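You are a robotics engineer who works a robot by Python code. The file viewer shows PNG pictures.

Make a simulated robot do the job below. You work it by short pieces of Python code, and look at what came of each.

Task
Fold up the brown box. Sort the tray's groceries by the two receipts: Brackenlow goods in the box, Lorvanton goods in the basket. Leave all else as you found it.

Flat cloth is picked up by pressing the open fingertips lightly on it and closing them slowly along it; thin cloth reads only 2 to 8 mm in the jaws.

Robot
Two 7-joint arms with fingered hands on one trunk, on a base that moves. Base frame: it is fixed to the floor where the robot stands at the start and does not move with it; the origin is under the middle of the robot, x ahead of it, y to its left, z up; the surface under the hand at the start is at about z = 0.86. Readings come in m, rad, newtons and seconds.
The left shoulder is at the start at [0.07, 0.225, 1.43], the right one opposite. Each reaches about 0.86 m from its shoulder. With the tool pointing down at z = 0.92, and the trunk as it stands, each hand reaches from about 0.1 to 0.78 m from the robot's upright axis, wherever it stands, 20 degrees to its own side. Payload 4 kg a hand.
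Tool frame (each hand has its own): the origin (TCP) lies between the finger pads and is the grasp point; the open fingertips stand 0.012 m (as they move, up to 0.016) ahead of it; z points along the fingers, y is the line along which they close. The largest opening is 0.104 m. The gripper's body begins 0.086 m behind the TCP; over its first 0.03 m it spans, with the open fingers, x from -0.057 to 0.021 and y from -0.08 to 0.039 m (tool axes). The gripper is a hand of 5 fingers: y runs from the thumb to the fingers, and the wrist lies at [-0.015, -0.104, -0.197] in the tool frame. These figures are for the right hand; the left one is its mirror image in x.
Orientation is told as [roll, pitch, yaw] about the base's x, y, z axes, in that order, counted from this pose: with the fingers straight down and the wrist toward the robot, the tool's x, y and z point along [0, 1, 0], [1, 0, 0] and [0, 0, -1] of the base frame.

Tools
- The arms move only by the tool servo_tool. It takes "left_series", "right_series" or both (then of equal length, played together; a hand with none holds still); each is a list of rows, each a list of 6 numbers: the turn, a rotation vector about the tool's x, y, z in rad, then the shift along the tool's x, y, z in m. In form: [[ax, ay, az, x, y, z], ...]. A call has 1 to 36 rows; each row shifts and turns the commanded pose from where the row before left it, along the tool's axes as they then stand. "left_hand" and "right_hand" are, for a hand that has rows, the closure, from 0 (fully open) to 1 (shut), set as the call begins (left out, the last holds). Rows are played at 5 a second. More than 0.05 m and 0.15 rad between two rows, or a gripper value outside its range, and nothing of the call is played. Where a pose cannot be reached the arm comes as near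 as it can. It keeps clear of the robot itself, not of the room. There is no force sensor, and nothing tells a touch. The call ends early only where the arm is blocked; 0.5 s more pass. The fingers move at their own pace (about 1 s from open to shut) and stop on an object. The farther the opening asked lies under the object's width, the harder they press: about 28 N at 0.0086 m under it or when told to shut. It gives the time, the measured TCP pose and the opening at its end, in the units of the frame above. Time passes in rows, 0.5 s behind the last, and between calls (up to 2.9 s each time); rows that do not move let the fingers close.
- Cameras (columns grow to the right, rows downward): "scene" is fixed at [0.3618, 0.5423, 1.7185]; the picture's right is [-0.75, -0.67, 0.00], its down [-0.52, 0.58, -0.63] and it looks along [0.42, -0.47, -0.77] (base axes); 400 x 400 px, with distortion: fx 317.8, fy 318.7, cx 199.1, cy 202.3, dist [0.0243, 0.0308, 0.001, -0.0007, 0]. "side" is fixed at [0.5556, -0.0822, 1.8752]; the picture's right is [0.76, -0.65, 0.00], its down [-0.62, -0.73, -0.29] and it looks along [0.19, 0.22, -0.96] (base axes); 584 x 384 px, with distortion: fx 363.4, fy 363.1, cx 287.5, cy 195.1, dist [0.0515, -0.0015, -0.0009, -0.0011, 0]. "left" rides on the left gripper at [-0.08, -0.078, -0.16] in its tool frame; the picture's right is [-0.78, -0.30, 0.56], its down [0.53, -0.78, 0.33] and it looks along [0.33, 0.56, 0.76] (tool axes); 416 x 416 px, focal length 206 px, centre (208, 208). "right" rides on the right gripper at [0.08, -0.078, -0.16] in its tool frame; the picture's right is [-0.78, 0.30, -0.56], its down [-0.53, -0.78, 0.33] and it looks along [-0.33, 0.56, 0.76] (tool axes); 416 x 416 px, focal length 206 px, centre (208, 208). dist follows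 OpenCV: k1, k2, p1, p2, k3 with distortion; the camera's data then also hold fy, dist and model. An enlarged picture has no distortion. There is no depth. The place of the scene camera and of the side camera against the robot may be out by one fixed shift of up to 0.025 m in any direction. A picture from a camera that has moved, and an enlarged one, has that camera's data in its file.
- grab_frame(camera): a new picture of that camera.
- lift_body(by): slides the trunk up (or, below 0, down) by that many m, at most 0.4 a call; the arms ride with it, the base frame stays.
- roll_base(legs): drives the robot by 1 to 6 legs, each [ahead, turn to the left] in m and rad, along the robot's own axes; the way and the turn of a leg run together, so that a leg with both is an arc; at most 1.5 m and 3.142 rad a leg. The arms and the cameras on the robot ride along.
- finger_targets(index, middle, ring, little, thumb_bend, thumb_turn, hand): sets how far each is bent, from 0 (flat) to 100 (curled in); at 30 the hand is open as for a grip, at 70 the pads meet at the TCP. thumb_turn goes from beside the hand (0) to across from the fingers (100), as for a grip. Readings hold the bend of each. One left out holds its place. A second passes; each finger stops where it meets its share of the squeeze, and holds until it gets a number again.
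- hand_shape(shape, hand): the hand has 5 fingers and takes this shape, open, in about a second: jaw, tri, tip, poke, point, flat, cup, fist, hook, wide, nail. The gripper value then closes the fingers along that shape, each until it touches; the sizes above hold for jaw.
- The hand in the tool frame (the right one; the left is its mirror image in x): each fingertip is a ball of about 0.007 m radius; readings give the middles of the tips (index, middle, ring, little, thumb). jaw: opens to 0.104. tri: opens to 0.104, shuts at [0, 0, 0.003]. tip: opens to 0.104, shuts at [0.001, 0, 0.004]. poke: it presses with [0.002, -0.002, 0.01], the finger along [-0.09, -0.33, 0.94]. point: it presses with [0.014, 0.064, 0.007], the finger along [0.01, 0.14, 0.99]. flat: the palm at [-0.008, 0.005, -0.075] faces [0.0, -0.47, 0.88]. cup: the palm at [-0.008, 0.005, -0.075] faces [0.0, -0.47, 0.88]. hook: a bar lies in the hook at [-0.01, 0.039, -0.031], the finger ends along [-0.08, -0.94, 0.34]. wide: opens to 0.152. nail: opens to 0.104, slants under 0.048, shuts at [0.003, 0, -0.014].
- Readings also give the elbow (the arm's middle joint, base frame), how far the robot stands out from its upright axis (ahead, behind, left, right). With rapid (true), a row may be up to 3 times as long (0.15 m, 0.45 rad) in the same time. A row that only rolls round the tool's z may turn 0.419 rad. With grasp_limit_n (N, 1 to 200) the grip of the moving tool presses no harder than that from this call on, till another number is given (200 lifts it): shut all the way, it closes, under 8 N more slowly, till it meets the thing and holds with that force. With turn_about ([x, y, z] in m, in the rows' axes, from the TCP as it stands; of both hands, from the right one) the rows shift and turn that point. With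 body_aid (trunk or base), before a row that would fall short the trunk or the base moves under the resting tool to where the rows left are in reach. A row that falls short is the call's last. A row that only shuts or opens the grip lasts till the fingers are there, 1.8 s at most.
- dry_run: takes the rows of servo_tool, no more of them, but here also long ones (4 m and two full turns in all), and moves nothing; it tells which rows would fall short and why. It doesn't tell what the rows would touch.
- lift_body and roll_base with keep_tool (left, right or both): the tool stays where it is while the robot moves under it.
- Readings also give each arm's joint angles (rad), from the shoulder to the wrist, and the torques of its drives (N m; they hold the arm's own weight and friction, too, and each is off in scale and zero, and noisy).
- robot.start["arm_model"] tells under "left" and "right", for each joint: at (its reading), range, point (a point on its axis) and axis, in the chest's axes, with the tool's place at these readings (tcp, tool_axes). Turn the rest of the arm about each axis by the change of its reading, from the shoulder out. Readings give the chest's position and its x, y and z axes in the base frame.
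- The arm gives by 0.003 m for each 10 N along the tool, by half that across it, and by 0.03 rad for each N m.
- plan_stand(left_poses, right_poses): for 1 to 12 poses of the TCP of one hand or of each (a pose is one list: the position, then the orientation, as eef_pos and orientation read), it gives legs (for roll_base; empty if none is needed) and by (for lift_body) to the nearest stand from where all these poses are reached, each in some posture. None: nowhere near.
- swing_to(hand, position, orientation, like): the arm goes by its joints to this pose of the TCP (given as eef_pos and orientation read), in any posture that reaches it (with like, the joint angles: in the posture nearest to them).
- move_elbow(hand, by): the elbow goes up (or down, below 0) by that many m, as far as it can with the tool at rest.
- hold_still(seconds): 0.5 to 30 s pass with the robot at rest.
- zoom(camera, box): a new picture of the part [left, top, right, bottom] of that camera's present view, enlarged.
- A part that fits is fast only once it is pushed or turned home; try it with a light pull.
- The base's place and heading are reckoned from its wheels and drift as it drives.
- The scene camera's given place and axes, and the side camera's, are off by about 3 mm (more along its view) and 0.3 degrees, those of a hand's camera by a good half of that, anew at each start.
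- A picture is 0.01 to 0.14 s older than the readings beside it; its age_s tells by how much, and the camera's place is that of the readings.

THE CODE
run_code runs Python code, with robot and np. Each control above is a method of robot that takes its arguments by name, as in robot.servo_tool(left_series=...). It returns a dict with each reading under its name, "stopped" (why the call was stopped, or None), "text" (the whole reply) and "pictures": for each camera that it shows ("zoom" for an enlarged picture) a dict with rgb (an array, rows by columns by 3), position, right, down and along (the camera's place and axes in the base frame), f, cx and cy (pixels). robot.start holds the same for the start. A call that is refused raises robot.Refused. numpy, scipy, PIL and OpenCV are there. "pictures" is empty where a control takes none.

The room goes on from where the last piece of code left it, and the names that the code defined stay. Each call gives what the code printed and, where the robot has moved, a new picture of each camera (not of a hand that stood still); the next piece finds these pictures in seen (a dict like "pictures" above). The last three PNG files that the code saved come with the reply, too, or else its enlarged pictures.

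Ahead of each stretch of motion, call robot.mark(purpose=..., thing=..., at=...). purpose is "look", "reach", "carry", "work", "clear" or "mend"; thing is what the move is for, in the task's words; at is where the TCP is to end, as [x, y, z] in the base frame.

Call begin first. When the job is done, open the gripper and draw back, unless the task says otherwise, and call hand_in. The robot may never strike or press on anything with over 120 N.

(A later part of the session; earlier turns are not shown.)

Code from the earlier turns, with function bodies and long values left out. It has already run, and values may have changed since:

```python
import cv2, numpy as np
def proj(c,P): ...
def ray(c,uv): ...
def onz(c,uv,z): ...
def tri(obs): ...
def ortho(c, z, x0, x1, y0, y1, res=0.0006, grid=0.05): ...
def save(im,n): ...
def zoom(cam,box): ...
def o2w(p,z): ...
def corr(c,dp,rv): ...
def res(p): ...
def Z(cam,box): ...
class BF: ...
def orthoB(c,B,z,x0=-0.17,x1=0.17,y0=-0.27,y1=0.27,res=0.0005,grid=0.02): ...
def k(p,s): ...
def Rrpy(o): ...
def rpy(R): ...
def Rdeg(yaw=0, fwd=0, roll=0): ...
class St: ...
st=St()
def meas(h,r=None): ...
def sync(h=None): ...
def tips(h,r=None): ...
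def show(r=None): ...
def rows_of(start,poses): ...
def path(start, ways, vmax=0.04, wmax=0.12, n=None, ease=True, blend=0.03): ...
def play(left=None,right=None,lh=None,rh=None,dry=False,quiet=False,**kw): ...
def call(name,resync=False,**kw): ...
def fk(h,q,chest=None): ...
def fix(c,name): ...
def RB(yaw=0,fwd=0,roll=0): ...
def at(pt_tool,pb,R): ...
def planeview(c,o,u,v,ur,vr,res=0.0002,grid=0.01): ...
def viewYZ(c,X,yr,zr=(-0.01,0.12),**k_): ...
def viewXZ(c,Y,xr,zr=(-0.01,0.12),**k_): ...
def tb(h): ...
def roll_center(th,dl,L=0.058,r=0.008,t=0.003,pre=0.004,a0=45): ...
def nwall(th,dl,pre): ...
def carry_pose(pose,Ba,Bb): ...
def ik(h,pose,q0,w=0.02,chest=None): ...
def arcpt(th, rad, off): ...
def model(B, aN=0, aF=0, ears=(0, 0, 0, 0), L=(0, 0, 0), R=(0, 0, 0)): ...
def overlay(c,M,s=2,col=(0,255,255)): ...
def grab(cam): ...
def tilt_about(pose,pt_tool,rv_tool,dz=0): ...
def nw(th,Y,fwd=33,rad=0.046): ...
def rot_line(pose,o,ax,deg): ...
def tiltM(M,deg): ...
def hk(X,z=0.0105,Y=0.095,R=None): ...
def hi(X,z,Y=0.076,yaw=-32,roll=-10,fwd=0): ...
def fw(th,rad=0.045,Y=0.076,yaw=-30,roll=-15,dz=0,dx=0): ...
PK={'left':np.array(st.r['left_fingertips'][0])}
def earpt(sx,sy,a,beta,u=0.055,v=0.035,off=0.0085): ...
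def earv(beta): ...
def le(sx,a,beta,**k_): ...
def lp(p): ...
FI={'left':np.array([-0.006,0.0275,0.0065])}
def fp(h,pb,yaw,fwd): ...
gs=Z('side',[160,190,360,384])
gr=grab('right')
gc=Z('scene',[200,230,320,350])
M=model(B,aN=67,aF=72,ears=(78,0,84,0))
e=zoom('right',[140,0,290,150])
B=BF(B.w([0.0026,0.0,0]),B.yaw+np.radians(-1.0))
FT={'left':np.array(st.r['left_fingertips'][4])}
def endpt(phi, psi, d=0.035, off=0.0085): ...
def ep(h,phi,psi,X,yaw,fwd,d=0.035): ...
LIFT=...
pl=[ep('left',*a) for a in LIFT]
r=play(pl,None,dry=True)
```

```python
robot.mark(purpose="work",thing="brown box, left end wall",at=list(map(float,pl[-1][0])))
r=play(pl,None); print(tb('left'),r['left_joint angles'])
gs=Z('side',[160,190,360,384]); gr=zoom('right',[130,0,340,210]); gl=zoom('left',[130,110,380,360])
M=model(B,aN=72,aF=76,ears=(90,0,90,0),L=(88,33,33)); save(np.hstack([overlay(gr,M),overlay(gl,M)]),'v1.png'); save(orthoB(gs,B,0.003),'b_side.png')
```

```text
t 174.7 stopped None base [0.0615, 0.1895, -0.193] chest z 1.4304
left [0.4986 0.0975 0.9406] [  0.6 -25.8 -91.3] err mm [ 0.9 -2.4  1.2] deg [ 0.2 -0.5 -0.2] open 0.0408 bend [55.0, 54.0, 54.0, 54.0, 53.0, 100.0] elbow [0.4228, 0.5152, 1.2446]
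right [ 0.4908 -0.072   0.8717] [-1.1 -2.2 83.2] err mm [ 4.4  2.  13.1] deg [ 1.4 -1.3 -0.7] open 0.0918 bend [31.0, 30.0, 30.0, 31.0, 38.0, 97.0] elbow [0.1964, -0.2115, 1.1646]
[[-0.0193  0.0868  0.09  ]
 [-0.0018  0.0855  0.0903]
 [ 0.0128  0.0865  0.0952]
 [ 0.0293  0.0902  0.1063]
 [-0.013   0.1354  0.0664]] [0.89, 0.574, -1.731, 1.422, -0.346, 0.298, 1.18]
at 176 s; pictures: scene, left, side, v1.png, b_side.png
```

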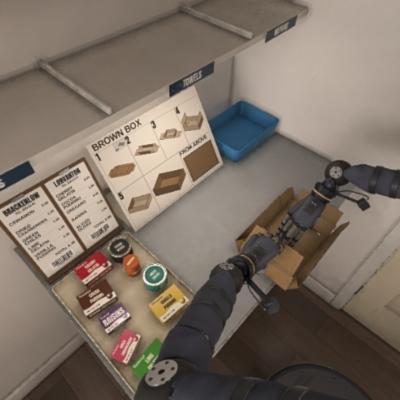

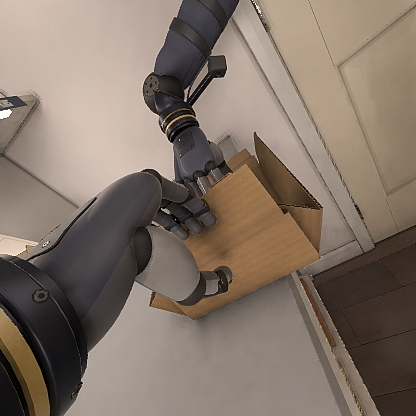

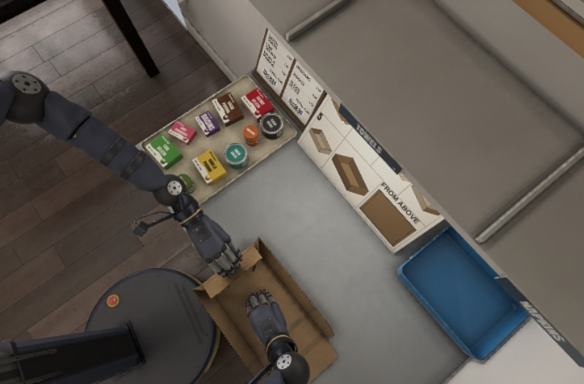

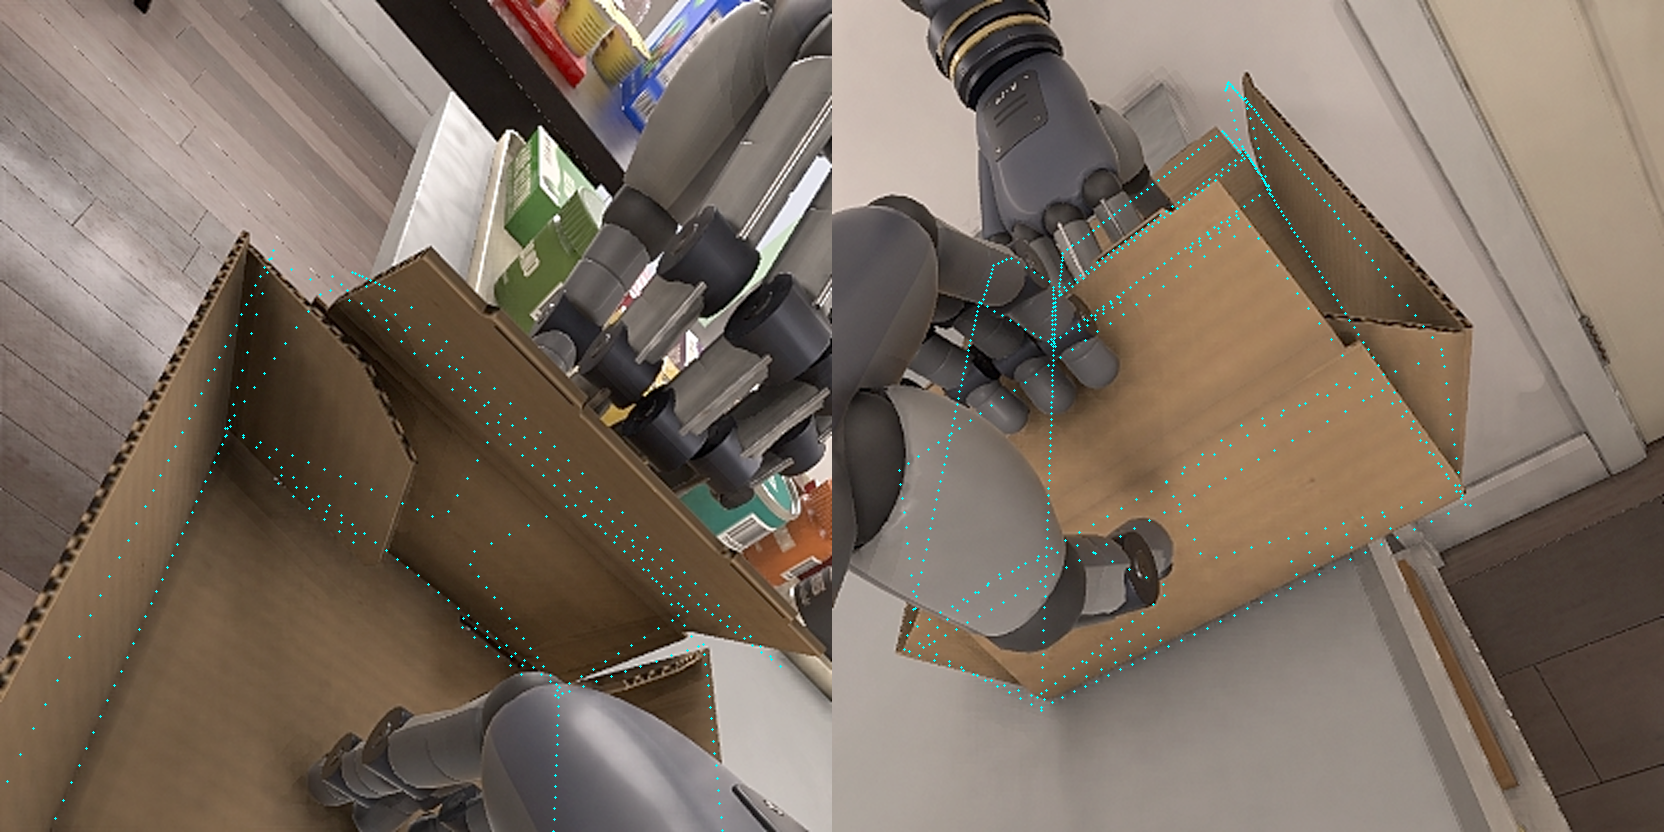

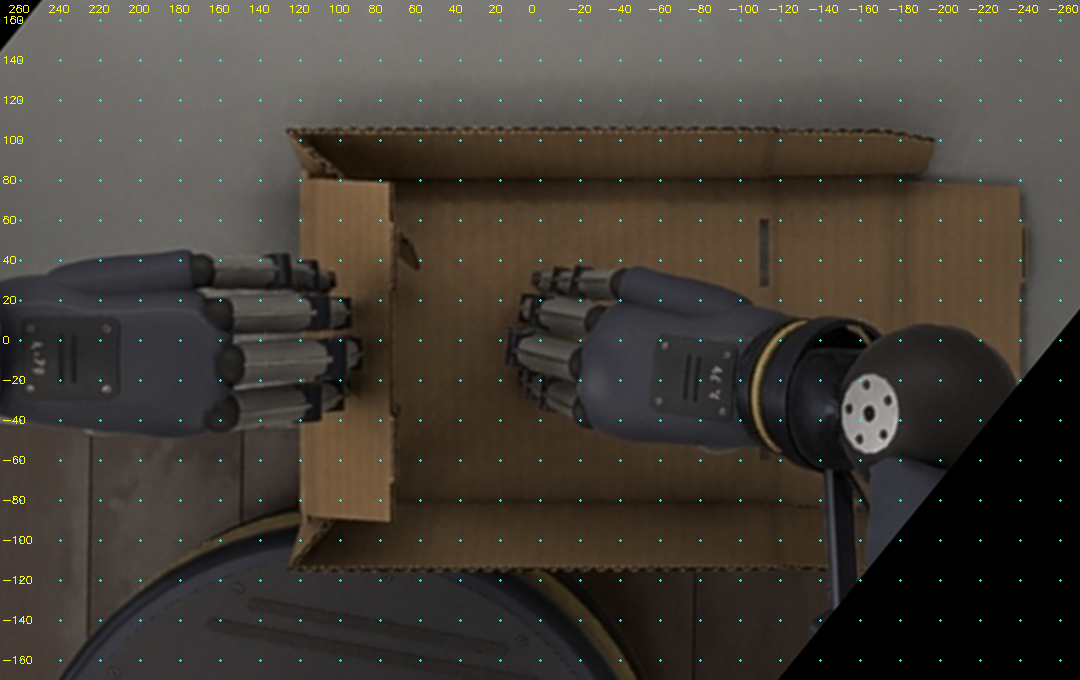

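```python
def iz(h,i,z,fwd,X=-0.020):
    sy=1 if h=='left' else -1; return fp(h,[X,sy*(0.1185-i),z],-sy*90,fwd)
pl=[iz('left',0.027,0.086,26),iz('left',0.0255,0.082,26),iz('left',0.026,0.079,25)]
robot.mark(purpose="work",thing="brown box, left end wall",at=list(map(float,pl[-1][0])))
r=play(pl,None); print(tb('left'))
def look_left(M):
    gs=Z('side',[180,220,300,320]); gr=zoom('right',[130,0,340,210]); gl=zoom('left',[130,110,380,360])
    save(np.hstack([overlay(gr,M),overlay(gl,M)]),'v1.png'); save(orthoB(gs,B,0.060,y0=0.0,y1=0.2,x0=-0.13,x1=0.13,res=0.0004),'b_side.png')
look_left(model(B,aN=72,aF=76,ears=(100,0,100,0),L=(88,40,40)))
```

```text
t 177.8 stopped None base [0.0615, 0.1895, -0.193] chest z 1.4304
left [0.4991 0.101  0.9332] [ -0.1 -25.4 -91. ] err mm [ 1.3 -2.4  3.3] deg [-0.4  0.1 -0.3] open 0.0414 bend [53.0, 54.0, 54.0, 54.0, 53.0, 100.0] elbow [0.4193, 0.5143, 1.2457]
right [ 0.4909 -0.072   0.8716] [-1.2 -2.  83.2] err mm [ 4.5  2.  13. ] deg [ 1.3 -1.4 -0.7] open 0.0918 bend [31.0, 30.0, 30.0, 31.0, 38.0, 97.0] elbow [0.1964, -0.2115, 1.1646]
[[-0.0191  0.0879  0.0835]
 [-0.0021  0.0894  0.0818]
 [ 0.0133  0.0898  0.0874]
 [ 0.03    0.0935  0.0983]
 [-0.0126  0.139   0.0592]]
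at 179 s; pictures: scene, left, side, v1.png, b_side.png
```

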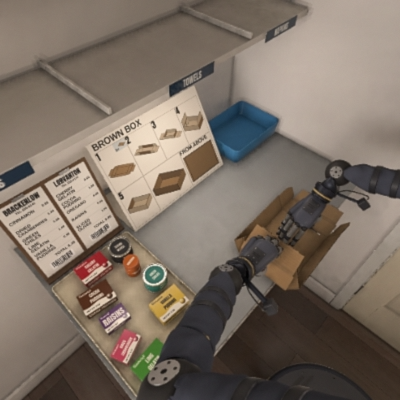

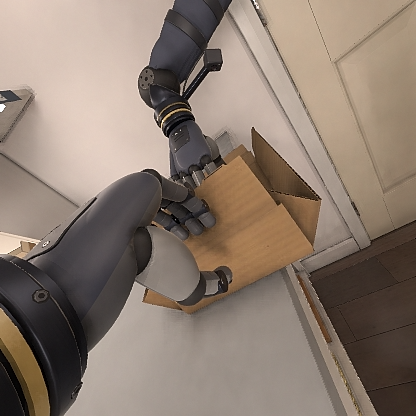

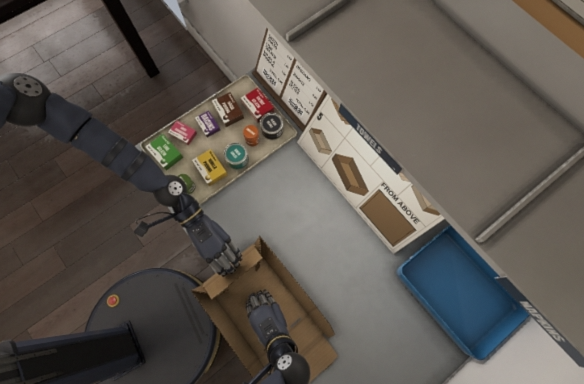

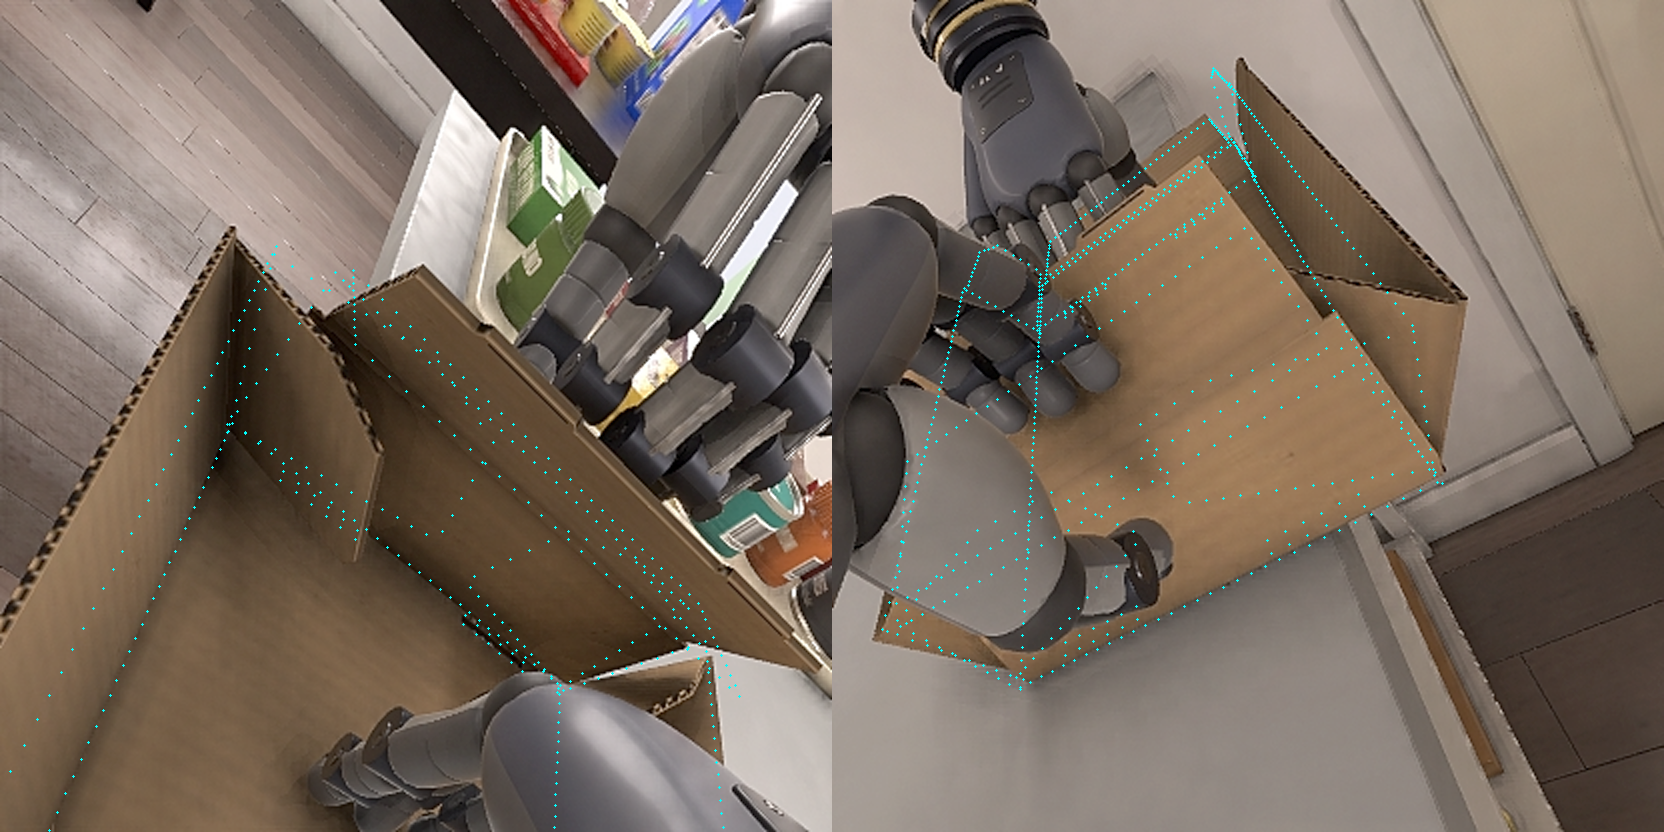

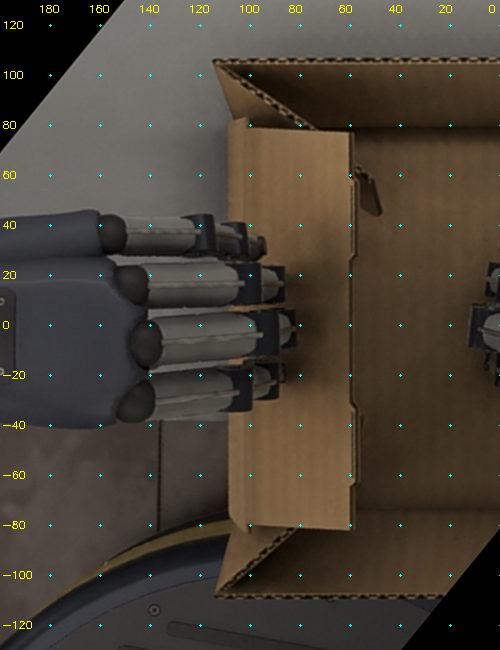

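```python
Lh=(B.w([-0.012,0.048,0.002]),RB(-88,-1.5))
pl=[iz('left',0.024,0.092,23),iz('left',0.006,0.106,17),iz('left',-0.018,0.110,11),iz('left',-0.040,0.108,6),iz('left',-0.052,0.112,2),iz('left',-0.052,0.130,0),iz('left',-0.030,0.145,0)]
n0=len(pl)
pl+=path(pl[-1],[(B.w([-0.012,0.065,0.135]),RB(-88,0)),(B.w([-0.012,0.048,0.085]),RB(-88,0)),(B.w([-0.012,0.048,0.021]),RB(-88,0))],vmax=0.035,blend=0.02)+[(B.w([-0.012,0.048,0.011]),RB(-88,-0.7)),Lh]
pR,RR=meas('right'); Rw=(B.w([0.118,-0.168,0.090]),RB(60,6))
pr=[st.cmd['right']]*(n0-2)+[(pR+[-0.003,0,0.002],RR),(pR+[-0.002,0.002,0.03],RR)]
pr+=path(pr[-1],[(B.w([-0.01,-0.075,0.10]),RB(80,0)),Rw],vmax=0.04)
print(len(pl),len(pr))
play(pl,pr,dry=True)
```

```text
18 15
every row is in reach
left fingertips at the last pose, as now bent (base frame): [[0.494, 0.004, 0.855], [0.51, 0.004, 0.855], [0.527, 0.003, 0.86], [0.543, 0.001, 0.872], [0.499, 0.06, 0.858]]
right fingertips at the last pose, as now bent (base frame): [[0.65, -0.131, 0.953], [0.665, -0.139, 0.952], [0.68, -0.147, 0.956], [0.69, -0.16, 0.975], [0.596, -0.234, 0.943]]
at 181 s; pictures: scene, side
```

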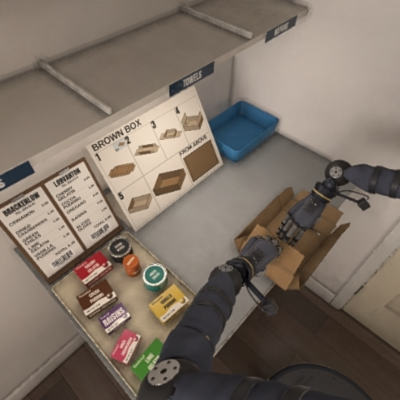

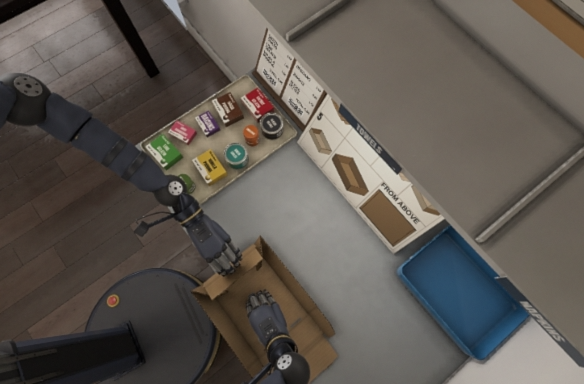

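```python
robot.mark(purpose="mend",thing="brown box, left end flap",at=list(map(float,pl[n0-1][0])))
r=play(pl[:n0],None); print(tb('left'))
gs=Z('side',[160,190,360,384]); gr=zoom('right',[130,0,340,210]); gc=Z('scene',[200,190,350,340])
M=model(B,aN=67,aF=70,ears=(82,0,86,0),L=(30,0,0)); save(np.hstack([overlay(gr,M)[:800],overlay(gc,M)]),'v1.png'); save(overlay(gs,M),'v3.png')
```

```text
t 184.0 stopped None base [0.0615, 0.1895, -0.193] chest z 1.4305
left [0.4993 0.157  1.0087] [  0.2   0.2 -90.6] err mm [ 0.7 -3.4  1.2] deg [ 0.2 -0.2  0.2] open 0.0419 bend [54.0, 54.0, 54.0, 54.0, 53.0, 100.0] elbow [0.5037, 0.4454, 1.4565]
right [ 0.4909 -0.0724  0.8714] [-1.1 -1.9 83.4] err mm [ 4.5  1.6 12.8] deg [ 1.2 -1.2 -0.5] open 0.0913 bend [31.0, 30.0, 30.0, 31.0, 38.0, 97.0] elbow [0.1958, -0.2105, 1.1674]
[[-0.0185  0.1434  0.1459]
 [-0.0022  0.1441  0.1455]
 [ 0.013   0.1429  0.1505]
 [ 0.0295  0.1416  0.162 ]
 [-0.0134  0.1992  0.1462]]
at 185 s; pictures: scene, left, side, v1.png, v3.png
```

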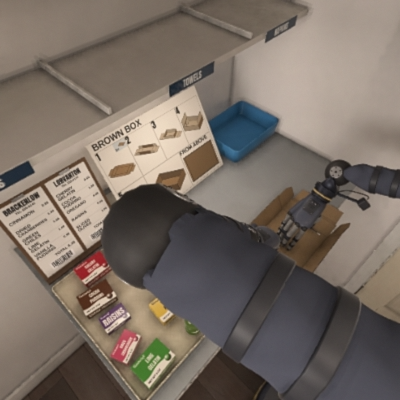

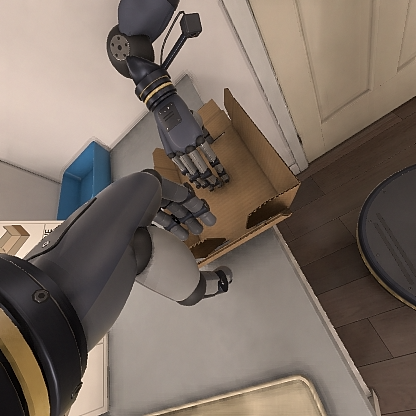

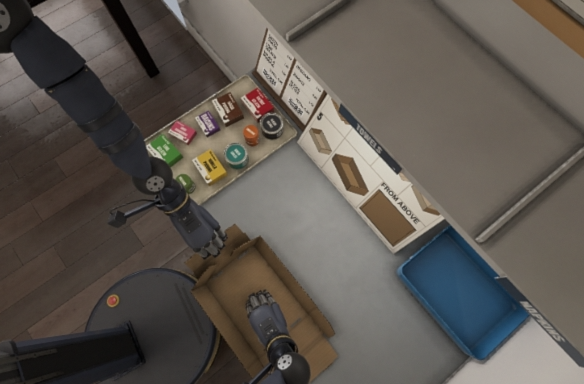

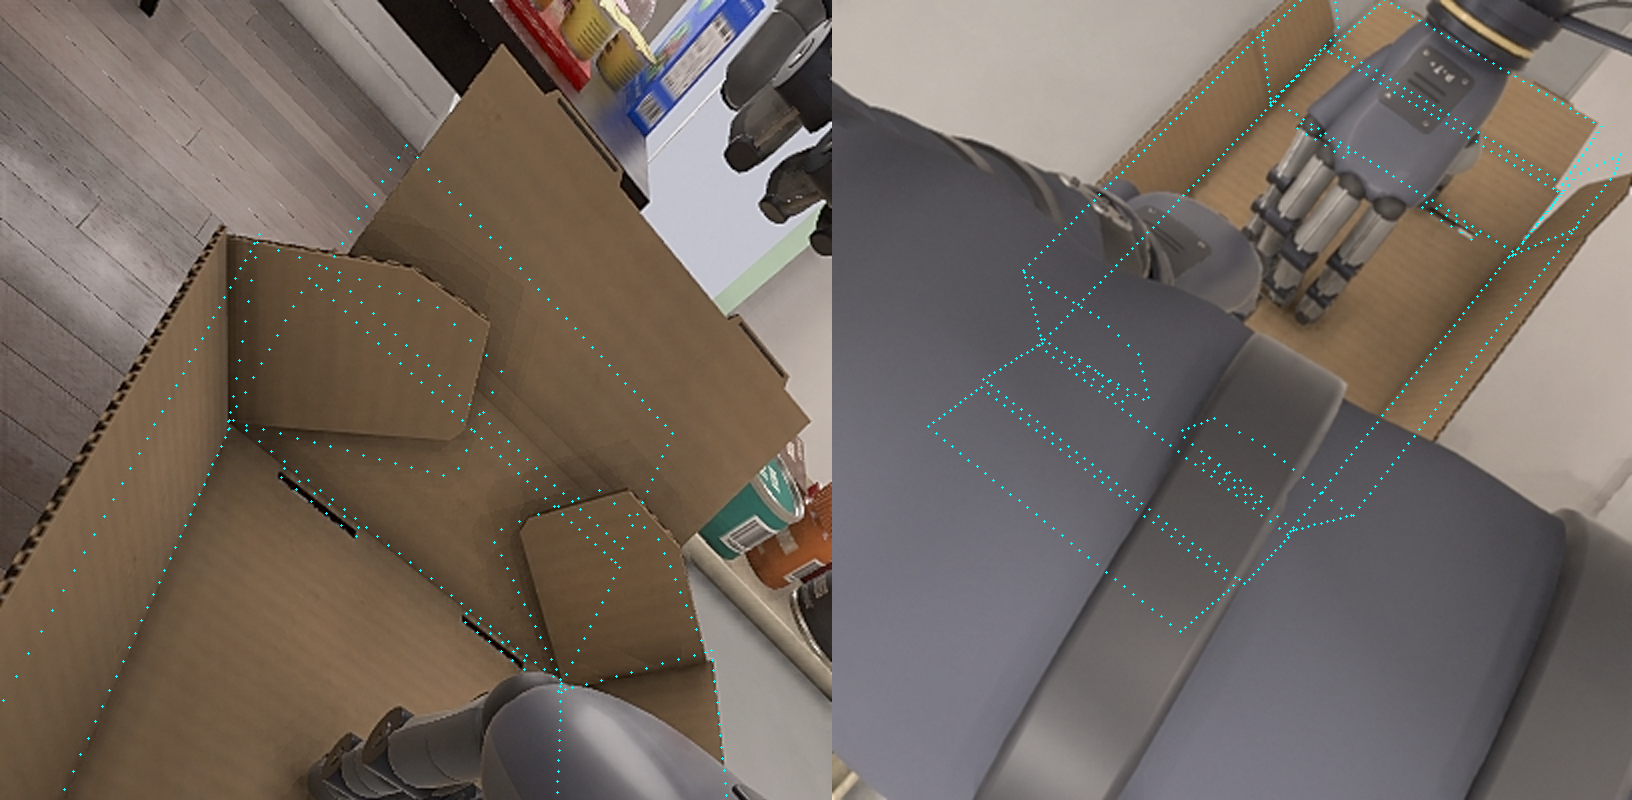

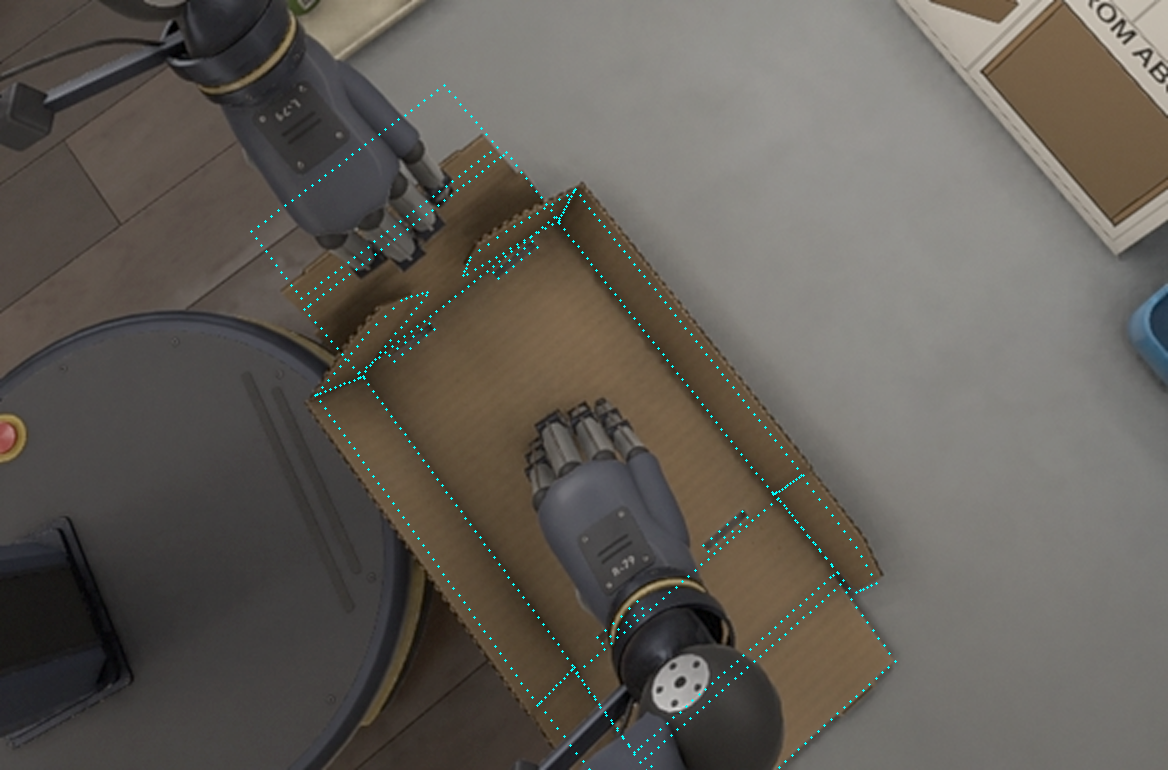

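```python
pl=path(st.cmd['left'],[(B.w([-0.012,0.068,0.143]),RB(-88,0)),(B.w([-0.012,0.048,0.085]),RB(-88,0)),(B.w([-0.012,0.048,0.021]),RB(-88,0))],vmax=0.033,blend=0.02)+[(B.w([-0.012,0.048,0.011]),RB(-88,-0.7)),Lh]
pR,RR=meas('right'); Rw=(B.w([0.125,-0.168,0.090]),RB(60,6))
pr=[(pR+[-0.003,0,0.002],RR),(pR+[-0.002,0.0,0.035],RR)]
pr+=path(pr[-1],[(B.w([-0.012,-0.080,0.098]),RB(80,0)),Rw],vmax=0.04)
print(len(pl),len(pr))
robot.mark(purpose="reach",thing="brown box, floor and far right ear",at=list(map(float,Rw[0])))
r=play(pl,pr,lh=0.25); print(tb('left'))
r=call('hand_shape',shape='poke',hand='right'); PK['right']=np.array(r['right_fingertips'][0]); print(PK)
gs=Z('side',[170,190,390,384]); save(orthoB(gs,B,0.003),'b_side.png')
gl=grab('left'); save(overlay(gl,model(B,aN=62,aF=66,ears=(82,0,82,0),L=(60,10,10))),'v1.png')
```

```text
11 9
t 189.6 stopped None base [0.0615, 0.1895, -0.193] chest z 1.4291
left [0.5025 0.0264 0.8752] [  0.6  -0.2 -89. ] err mm [ 3.6 -6.8 14.2] deg [-1.7 -0.7 -0.2] open 0.0751 bend [41.0, 42.0, 40.0, 41.0, 41.0, 99.0] elbow [0.4711, 0.3159, 1.3173]
right [ 0.6311 -0.1832  0.9514] [-0.1 -5.8 59.5] err mm [-1.8  1.5  2.4] deg [-0.2  0.1  0.3] open 0.102 bend [31.0, 30.0, 30.0, 31.0, 30.0, 97.0] elbow [0.3098, -0.2, 1.241]
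[[-0.0125 -0.0041  0.0123]
 [ 0.0042 -0.0023  0.0136]
 [ 0.0214 -0.0056  0.017 ]
 [ 0.0363 -0.0058  0.0307]
 [-0.0098  0.0882  0.0137]]
{'left': array([-0.0011,  0.004 ,  0.0046]), 'right': array([0.0021, 0.0037, 0.0029])}
at 191 s; pictures: scene, right, left, side, b_side.png, v1.png
```

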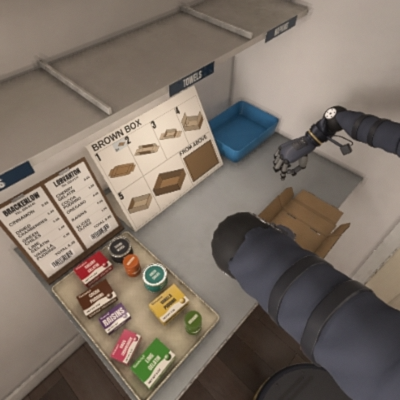

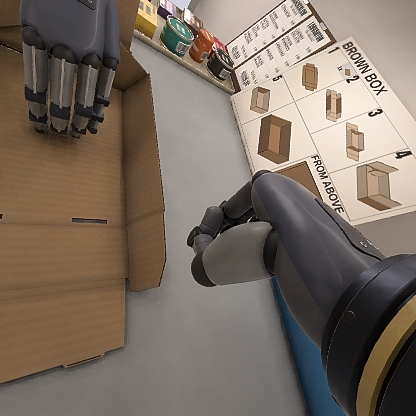

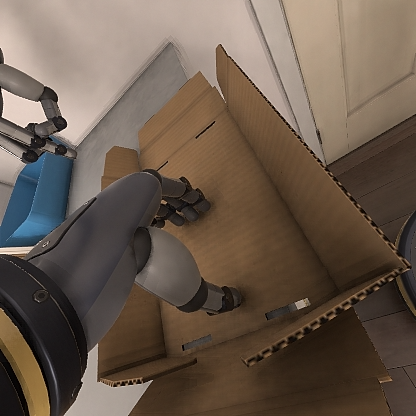

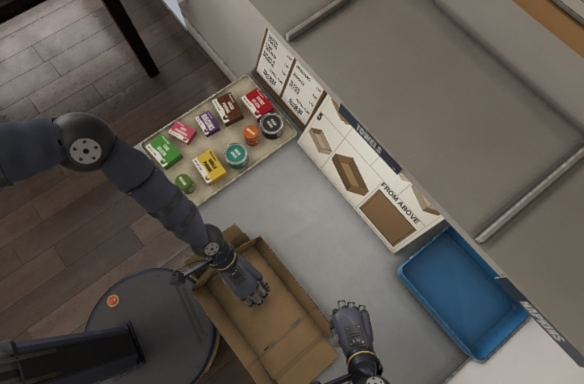

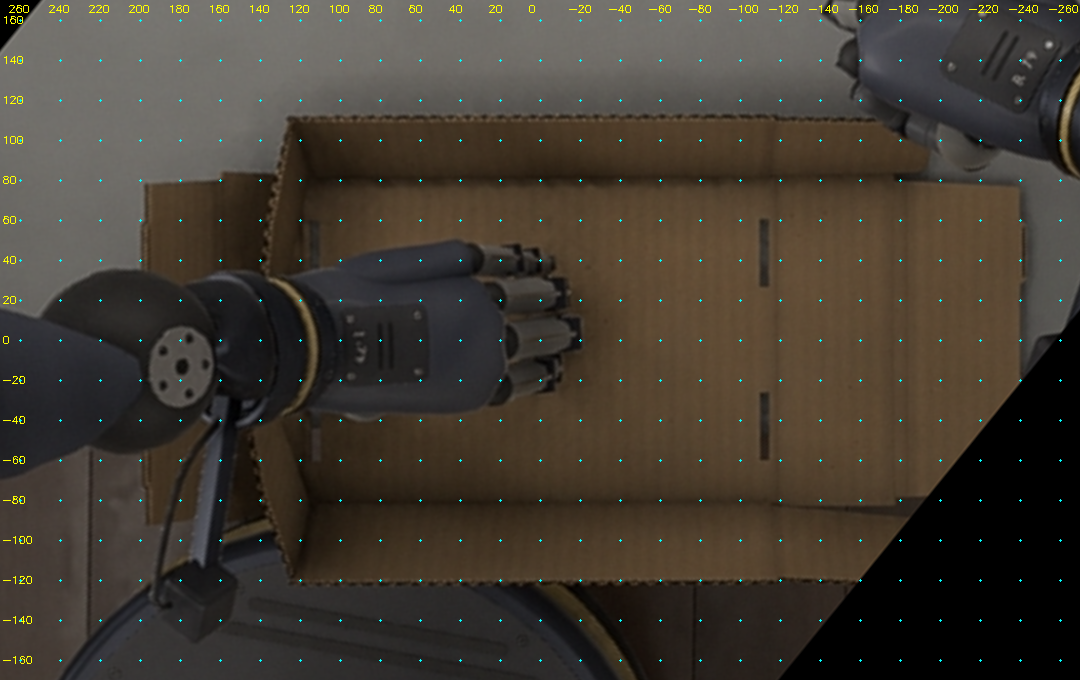

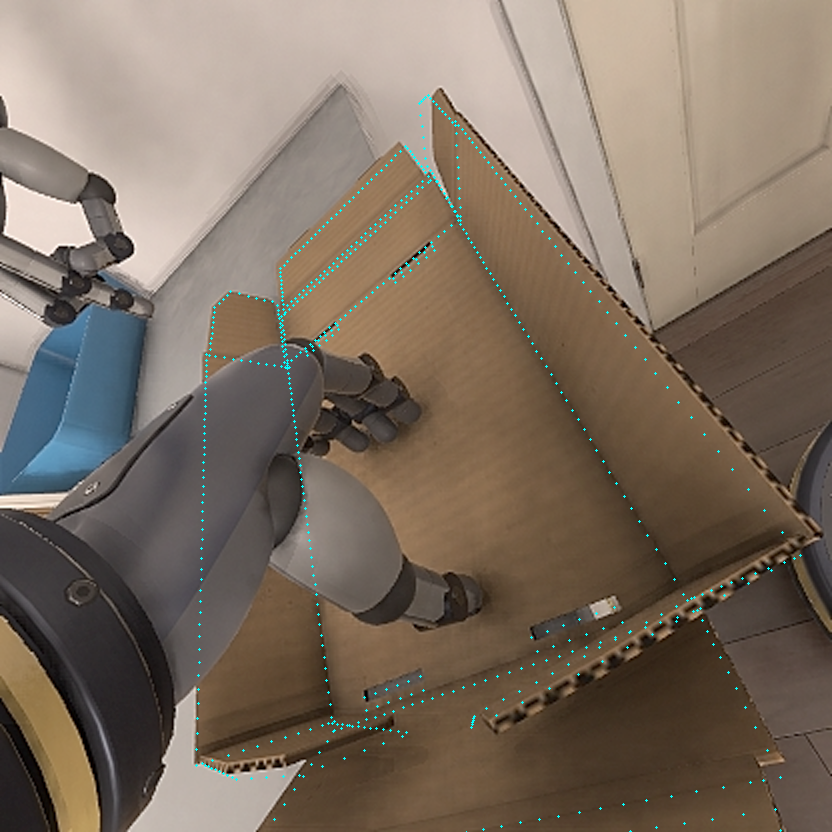

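```python
ReR=RB(60,6)
def rp(p): return at(PK['right'],p,ReR)
def re_(sx,a,beta): return rp(earpt(sx,-1,a,beta,v=0.031))
pr=path(st.cmd['right'],[re_(1,63,-30)],vmax=0.03)
pr+=[re_(1,a,b) for a,b in ((64,-8),(66,16),(68,40),(68,64),(66,86),(64,106),(62,124),(61,140),(60,151),(60,158))]
print(np.array([B.b(p+R@PK['right']) for p,R in pr]).round(3))
robot.mark(purpose="work",thing="brown box, far right ear",at=list(map(float,pr[-1][0])))
r=play(None,pr); print(tb('right'))
gr=grab('right'); save(overlay(gr,model(B,aN=58,aF=60,ears=(78,0,82,155),L=(60,10,10))),'v2.png')
pr=[re_(1,63,b) for b in (146,124,100,76)]
pr+=path(pr[-1],[rp([0.030,-0.175,0.052]),rp([-0.060,-0.215,0.042]),rp([-0.130,-0.212,0.026]),re_(-1,58,-36)],vmax=0.04,blend=0.012)
print(np.array([B.b(p+R@PK['right']) for p,R in pr]).round(3))
robot.mark(purpose="reach",thing="brown box, near right ear",at=list(map(float,pr[-1][0])))
r=play(None,pr)
gs=Z('side',[170,190,390,384]); save(overlay(gs,model(B,aN=58,aF=60,ears=(78,0,82,86),L=(60,10,10))),'v3.png')
```

```text
[[ 0.126 -0.163  0.073]
 [ 0.126 -0.161  0.048]
 [ 0.127 -0.159  0.022]
 [ 0.127 -0.158  0.013]
 [ 0.11  -0.168  0.022]
 [ 0.088 -0.17   0.033]
 [ 0.067 -0.163  0.041]
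 [ 0.051 -0.147  0.047]
 [ 0.045 -0.127  0.052]
 [ 0.046 -0.108  0.054]
 [ 0.052 -0.091  0.053]
 [ 0.06  -0.078  0.049]
 [ 0.068 -0.071  0.045]
 [ 0.073 -0.067  0.043]]
t 192.7 stopped None base [0.0615, 0.1895, -0.193] chest z 1.4301
left [0.502  0.0269 0.8757] [  0.9  -0.2 -88.8] err mm [ 3.1 -6.3 14.7] deg [-1.7 -0.9 -0. ] open 0.0805 bend [40.0, 41.0, 40.0, 41.0, 38.0, 99.0] elbow [0.4746, 0.3178, 1.3184]
right [ 0.6305 -0.1802  0.9288] [-0.4 -5.8 59.4] err mm [ 48.6 -92.5  24.7] deg [-0.3 -0.3  0.2] open 0.0 bend [71.0, 93.0, 95.0, 96.0, 100.0, 100.0] elbow [0.3551, -0.1668, 1.2794]
[[ 0.1213 -0.1625  0.0669]
 [ 0.1258 -0.1758  0.1163]
 [ 0.1373 -0.187   0.124 ]
 [ 0.1475 -0.1941  0.1305]
 [ 0.1139 -0.1668  0.1097]]
[[ 0.062 -0.074  0.046]
 [ 0.051 -0.091  0.052]
 [ 0.046 -0.114  0.054]
 [ 0.05  -0.137  0.052]
 [ 0.041 -0.154  0.052]
 [ 0.019 -0.18   0.051]
 [-0.014 -0.194  0.047]
 [-0.046 -0.209  0.044]
 [-0.081 -0.214  0.037]
 [-0.116 -0.213  0.029]
 [-0.131 -0.192  0.019]
 [-0.131 -0.166  0.011]
 [-0.132 -0.154  0.007]]
t 194.8 stopped None base [0.0615, 0.1895, -0.193] chest z 1.429
left [0.5029 0.0261 0.8736] [  0.2  -0.3 -88.9] err mm [ 4.  -7.1 12.6] deg [-1.8 -0.3 -0.1] open 0.0746 bend [40.0, 43.0, 40.0, 41.0, 42.0, 99.0] elbow [0.4727, 0.318, 1.316]
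right [ 0.606  -0.2384  0.9393] [-0.4 -5.8 59.6] err mm [229.8 -66.3  70.8] deg [-0.3 -0.3  0.3] open 0.0 bend [71.0, 93.0, 95.0, 96.0, 100.0, 100.0] elbow [0.3282, -0.2052, 1.2726]
at 195 s; pictures: scene, right, side, v2.png, v3.png
```

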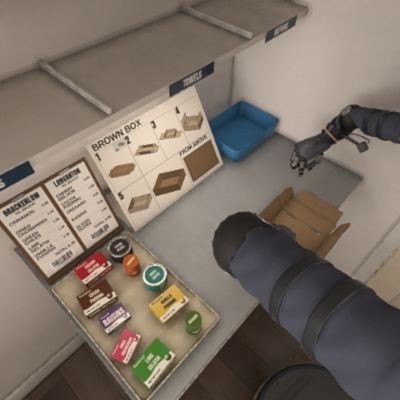

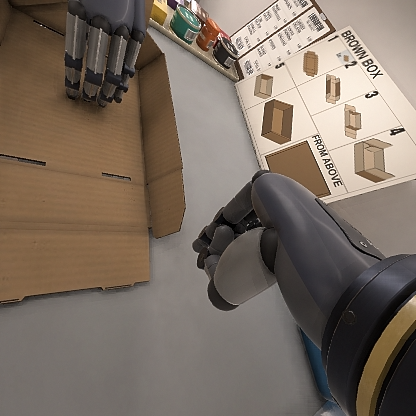

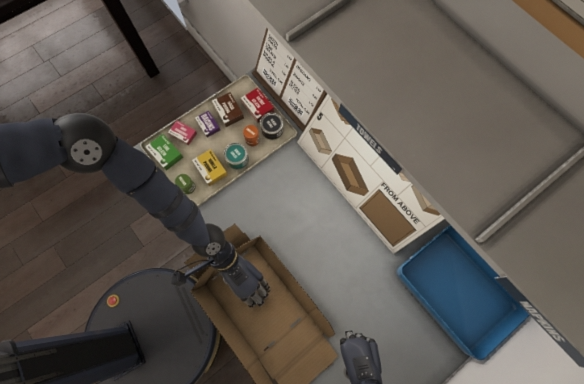

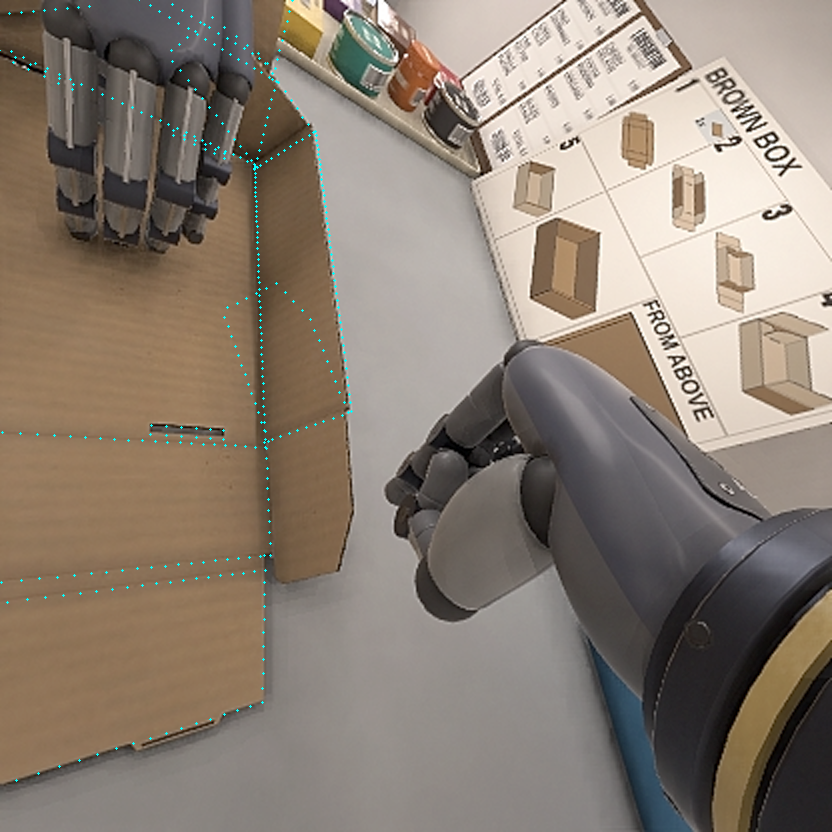

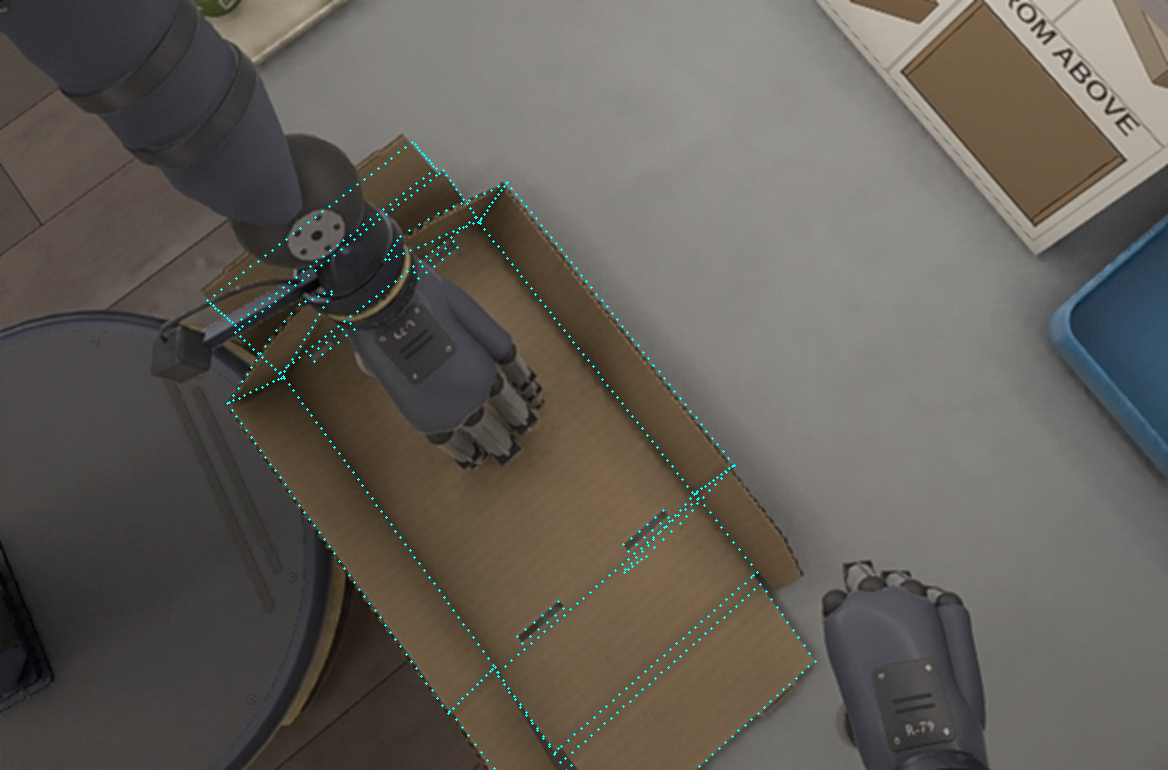

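```python
print(st.r['text'][:420])
sync('right')
_play0=play
def play(left=None,right=None,**kw):
    r=_play0(left,right,**kw)
    if kw.get('dry'): return r
    head=r['text'].split('\nt: ')[0] if not r['text'].startswith('t: ') else ''
    bad=[h for h,ps in(('left',left),('right',right)) if ps and np.linalg.norm(meas(h)[0]-st.cmd[h][0])>0.022]
    notes=[l for l in r['text'].split('\n') if 'short' in l or 'blocked' in l]
    if r['stopped'] or bad or notes:
        print('NOTE',head,notes)
        if r['stopped'] or bad: raise RuntimeError('move did not finish: %s %s'%(r['stopped'],bad))
    return r
robot.mark(purpose="reach",thing="brown box, far right ear",at=list(map(float,st.cmd['right'][0])))
r=call('lift_body',by=-0.14,keep_tool='both'); show(); print(tb('left'),r['left_joint torques'])
```

```text
t: 194.8
left_eef_pos: [0.5029, 0.0261, 0.8736]
left_orientation: [0.004, -0.006, -1.551]
left_opening: 0.0746
left_shape: jaw
left_bend: [40.0, 43.0, 40.0, 41.0, 42.0, 99.0]
left_fingertips: [[-0.0056, 0.0462, 0.0042], [0.0101, 0.0431, 0.0032], [0.0282, 0.0478, -0.0003], [0.0432, 0.0485, -0.0139], [-0.0001, -0.0468, 0.0037]]
left_joint angles: [1.257, -0.03, -2.457, 1.108, -0.049, 0.066, 1.614]
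left_joint torques: [
t 196.7 stopped None base [0.0615, 0.1895, -0.193] chest z 1.4269
left [0.5029 0.0261 0.8736] [  0.2  -0.4 -88.9] err mm [ 4.  -7.1 12.6] deg [-1.9 -0.3 -0.1] open 0.0747 bend [40.0, 42.0, 40.0, 41.0, 42.0, 99.0] elbow [0.4754, 0.3175, 1.3146]
right [ 0.6075 -0.2397  0.9382] [-0.4 -5.9 59.5] err mm [ 1.5 -1.3 -1.1] deg [ 0.  -0.  -0.1] open 0.0 bend [71.0, 93.0, 95.0, 96.0, 100.0, 100.0] elbow [0.3411, -0.1995, 1.2785]
[[-0.0119 -0.0054  0.0107]
 [ 0.005  -0.0021  0.0124]
 [ 0.0219 -0.0058  0.0153]
 [ 0.0369 -0.0059  0.029 ]
 [-0.0096  0.0877  0.0106]] [5.61, -0.53, -3.58, -0.23, -0.32, -0.47, -0.27]
at 197 s; pictures: scene, side
```

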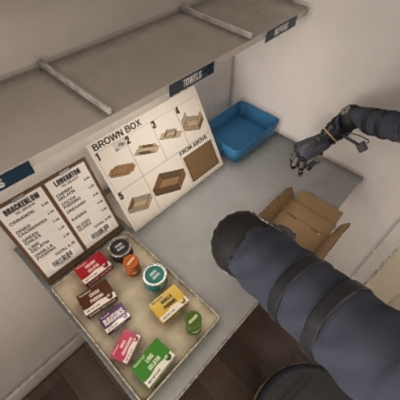

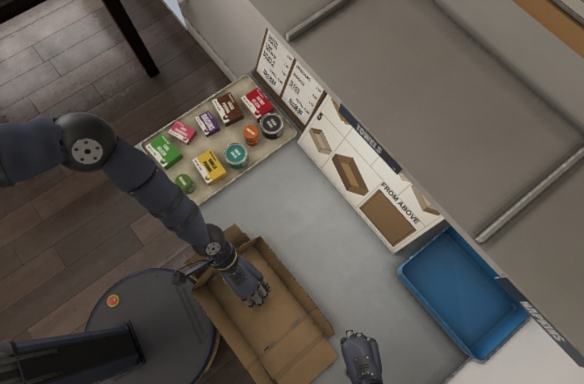

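```python
print(st.r['text'][:3000])
import inspect
c=grab('side'); save(c['rgb'],'a.png') if False else None
```

```text
t: 196.7
left_eef_pos: [0.5029, 0.0261, 0.8736]
left_orientation: [0.004, -0.007, -1.551]
left_opening: 0.0747
left_shape: jaw
left_bend: [40.0, 42.0, 40.0, 41.0, 42.0, 99.0]
left_fingertips: [[-0.0056, 0.0462, 0.0042], [0.0114, 0.0435, 0.0026], [0.0282, 0.0478, -0.0003], [0.0432, 0.0485, -0.0139], [-0.0001, -0.0468, 0.0037]]
left_joint angles: [1.272, -0.028, -2.461, 1.127, -0.045, 0.059, 1.62]
left_joint torques: [5.61, -0.53, -3.58, -0.23, -0.32, -0.47, -0.27]
left_elbow: [0.4754, 0.3175, 1.3146]
right_eef_pos: [0.6075, -0.2397, 0.9382]
right_orientation: [-0.007, -0.103, 1.038]
right_opening: 0.0
right_shape: poke
right_bend: [71.0, 93.0, 95.0, 96.0, 100.0, 100.0]
right_fingertips: [[0.0016, 0.0, 0.0029], [-0.0092, -0.0043, -0.0471], [-0.0248, -0.0075, -0.0551], [-0.0373, -0.0079, -0.0616], [0.0056, -0.003, -0.0405]]
right_joint angles: [1.025, 0.351, -0.468, 0.04, 1.459, -1.25, -1.936]
right_joint torques: [15.22, 3.52, 0.87, 4.71, 0.81, -0.4, -0.06]
right_elbow: [0.3411, -0.1995, 1.2785]
right hand out of reach, approached as far as the arm can: row 1
trunk travel left (down, up): [-0.92, 0.02]
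robot x, y, heading: [0.0615, 0.1895, -0.193]
stands out: [0.679, 0.27, 0.308, 0.503]
chest position: [0.0585, 0.194, 1.4269]
chest axes: [[0.9812, -0.1932, 0.003], [0.1932, 0.9812, -0.0011], [-0.0027, 0.0017, 1.0]]
at 197 s; pictures: none, as the robot has not moved
```

```python
cs=grab('side'); cc=grab('scene')
M=model(B,58,62,ears=(80,0,80,0),L=(60,10,10))
save(overlay(cs,M,2),'a.png'); save(overlay(cc,M,3),'b.png')
cr=robot.grab_frame(camera='right')['pictures']['right']
save(overlay(cr,M,2),'c.png')
print(B.c,np.degrees(np.arctan2(B.R[1,0],B.R[0,0])))
print(tb('left')); print(tb('right'))
```

```text
[ 0.5102 -0.015   0.859 ] -0.8000000000000002
[[-0.0119 -0.0054  0.0107]
 [ 0.005  -0.0021  0.0124]
 [ 0.0219 -0.0058  0.0153]
 [ 0.0369 -0.0059  0.029 ]
 [-0.0096  0.0877  0.0106]]
[[ 0.0992 -0.2223  0.0763]
 [ 0.1036 -0.2357  0.1257]
 [ 0.1151 -0.2469  0.1334]
 [ 0.1254 -0.254   0.1399]
 [ 0.0918 -0.2266  0.1191]]
at 197 s; pictures: a.png, b.png, c.png
```

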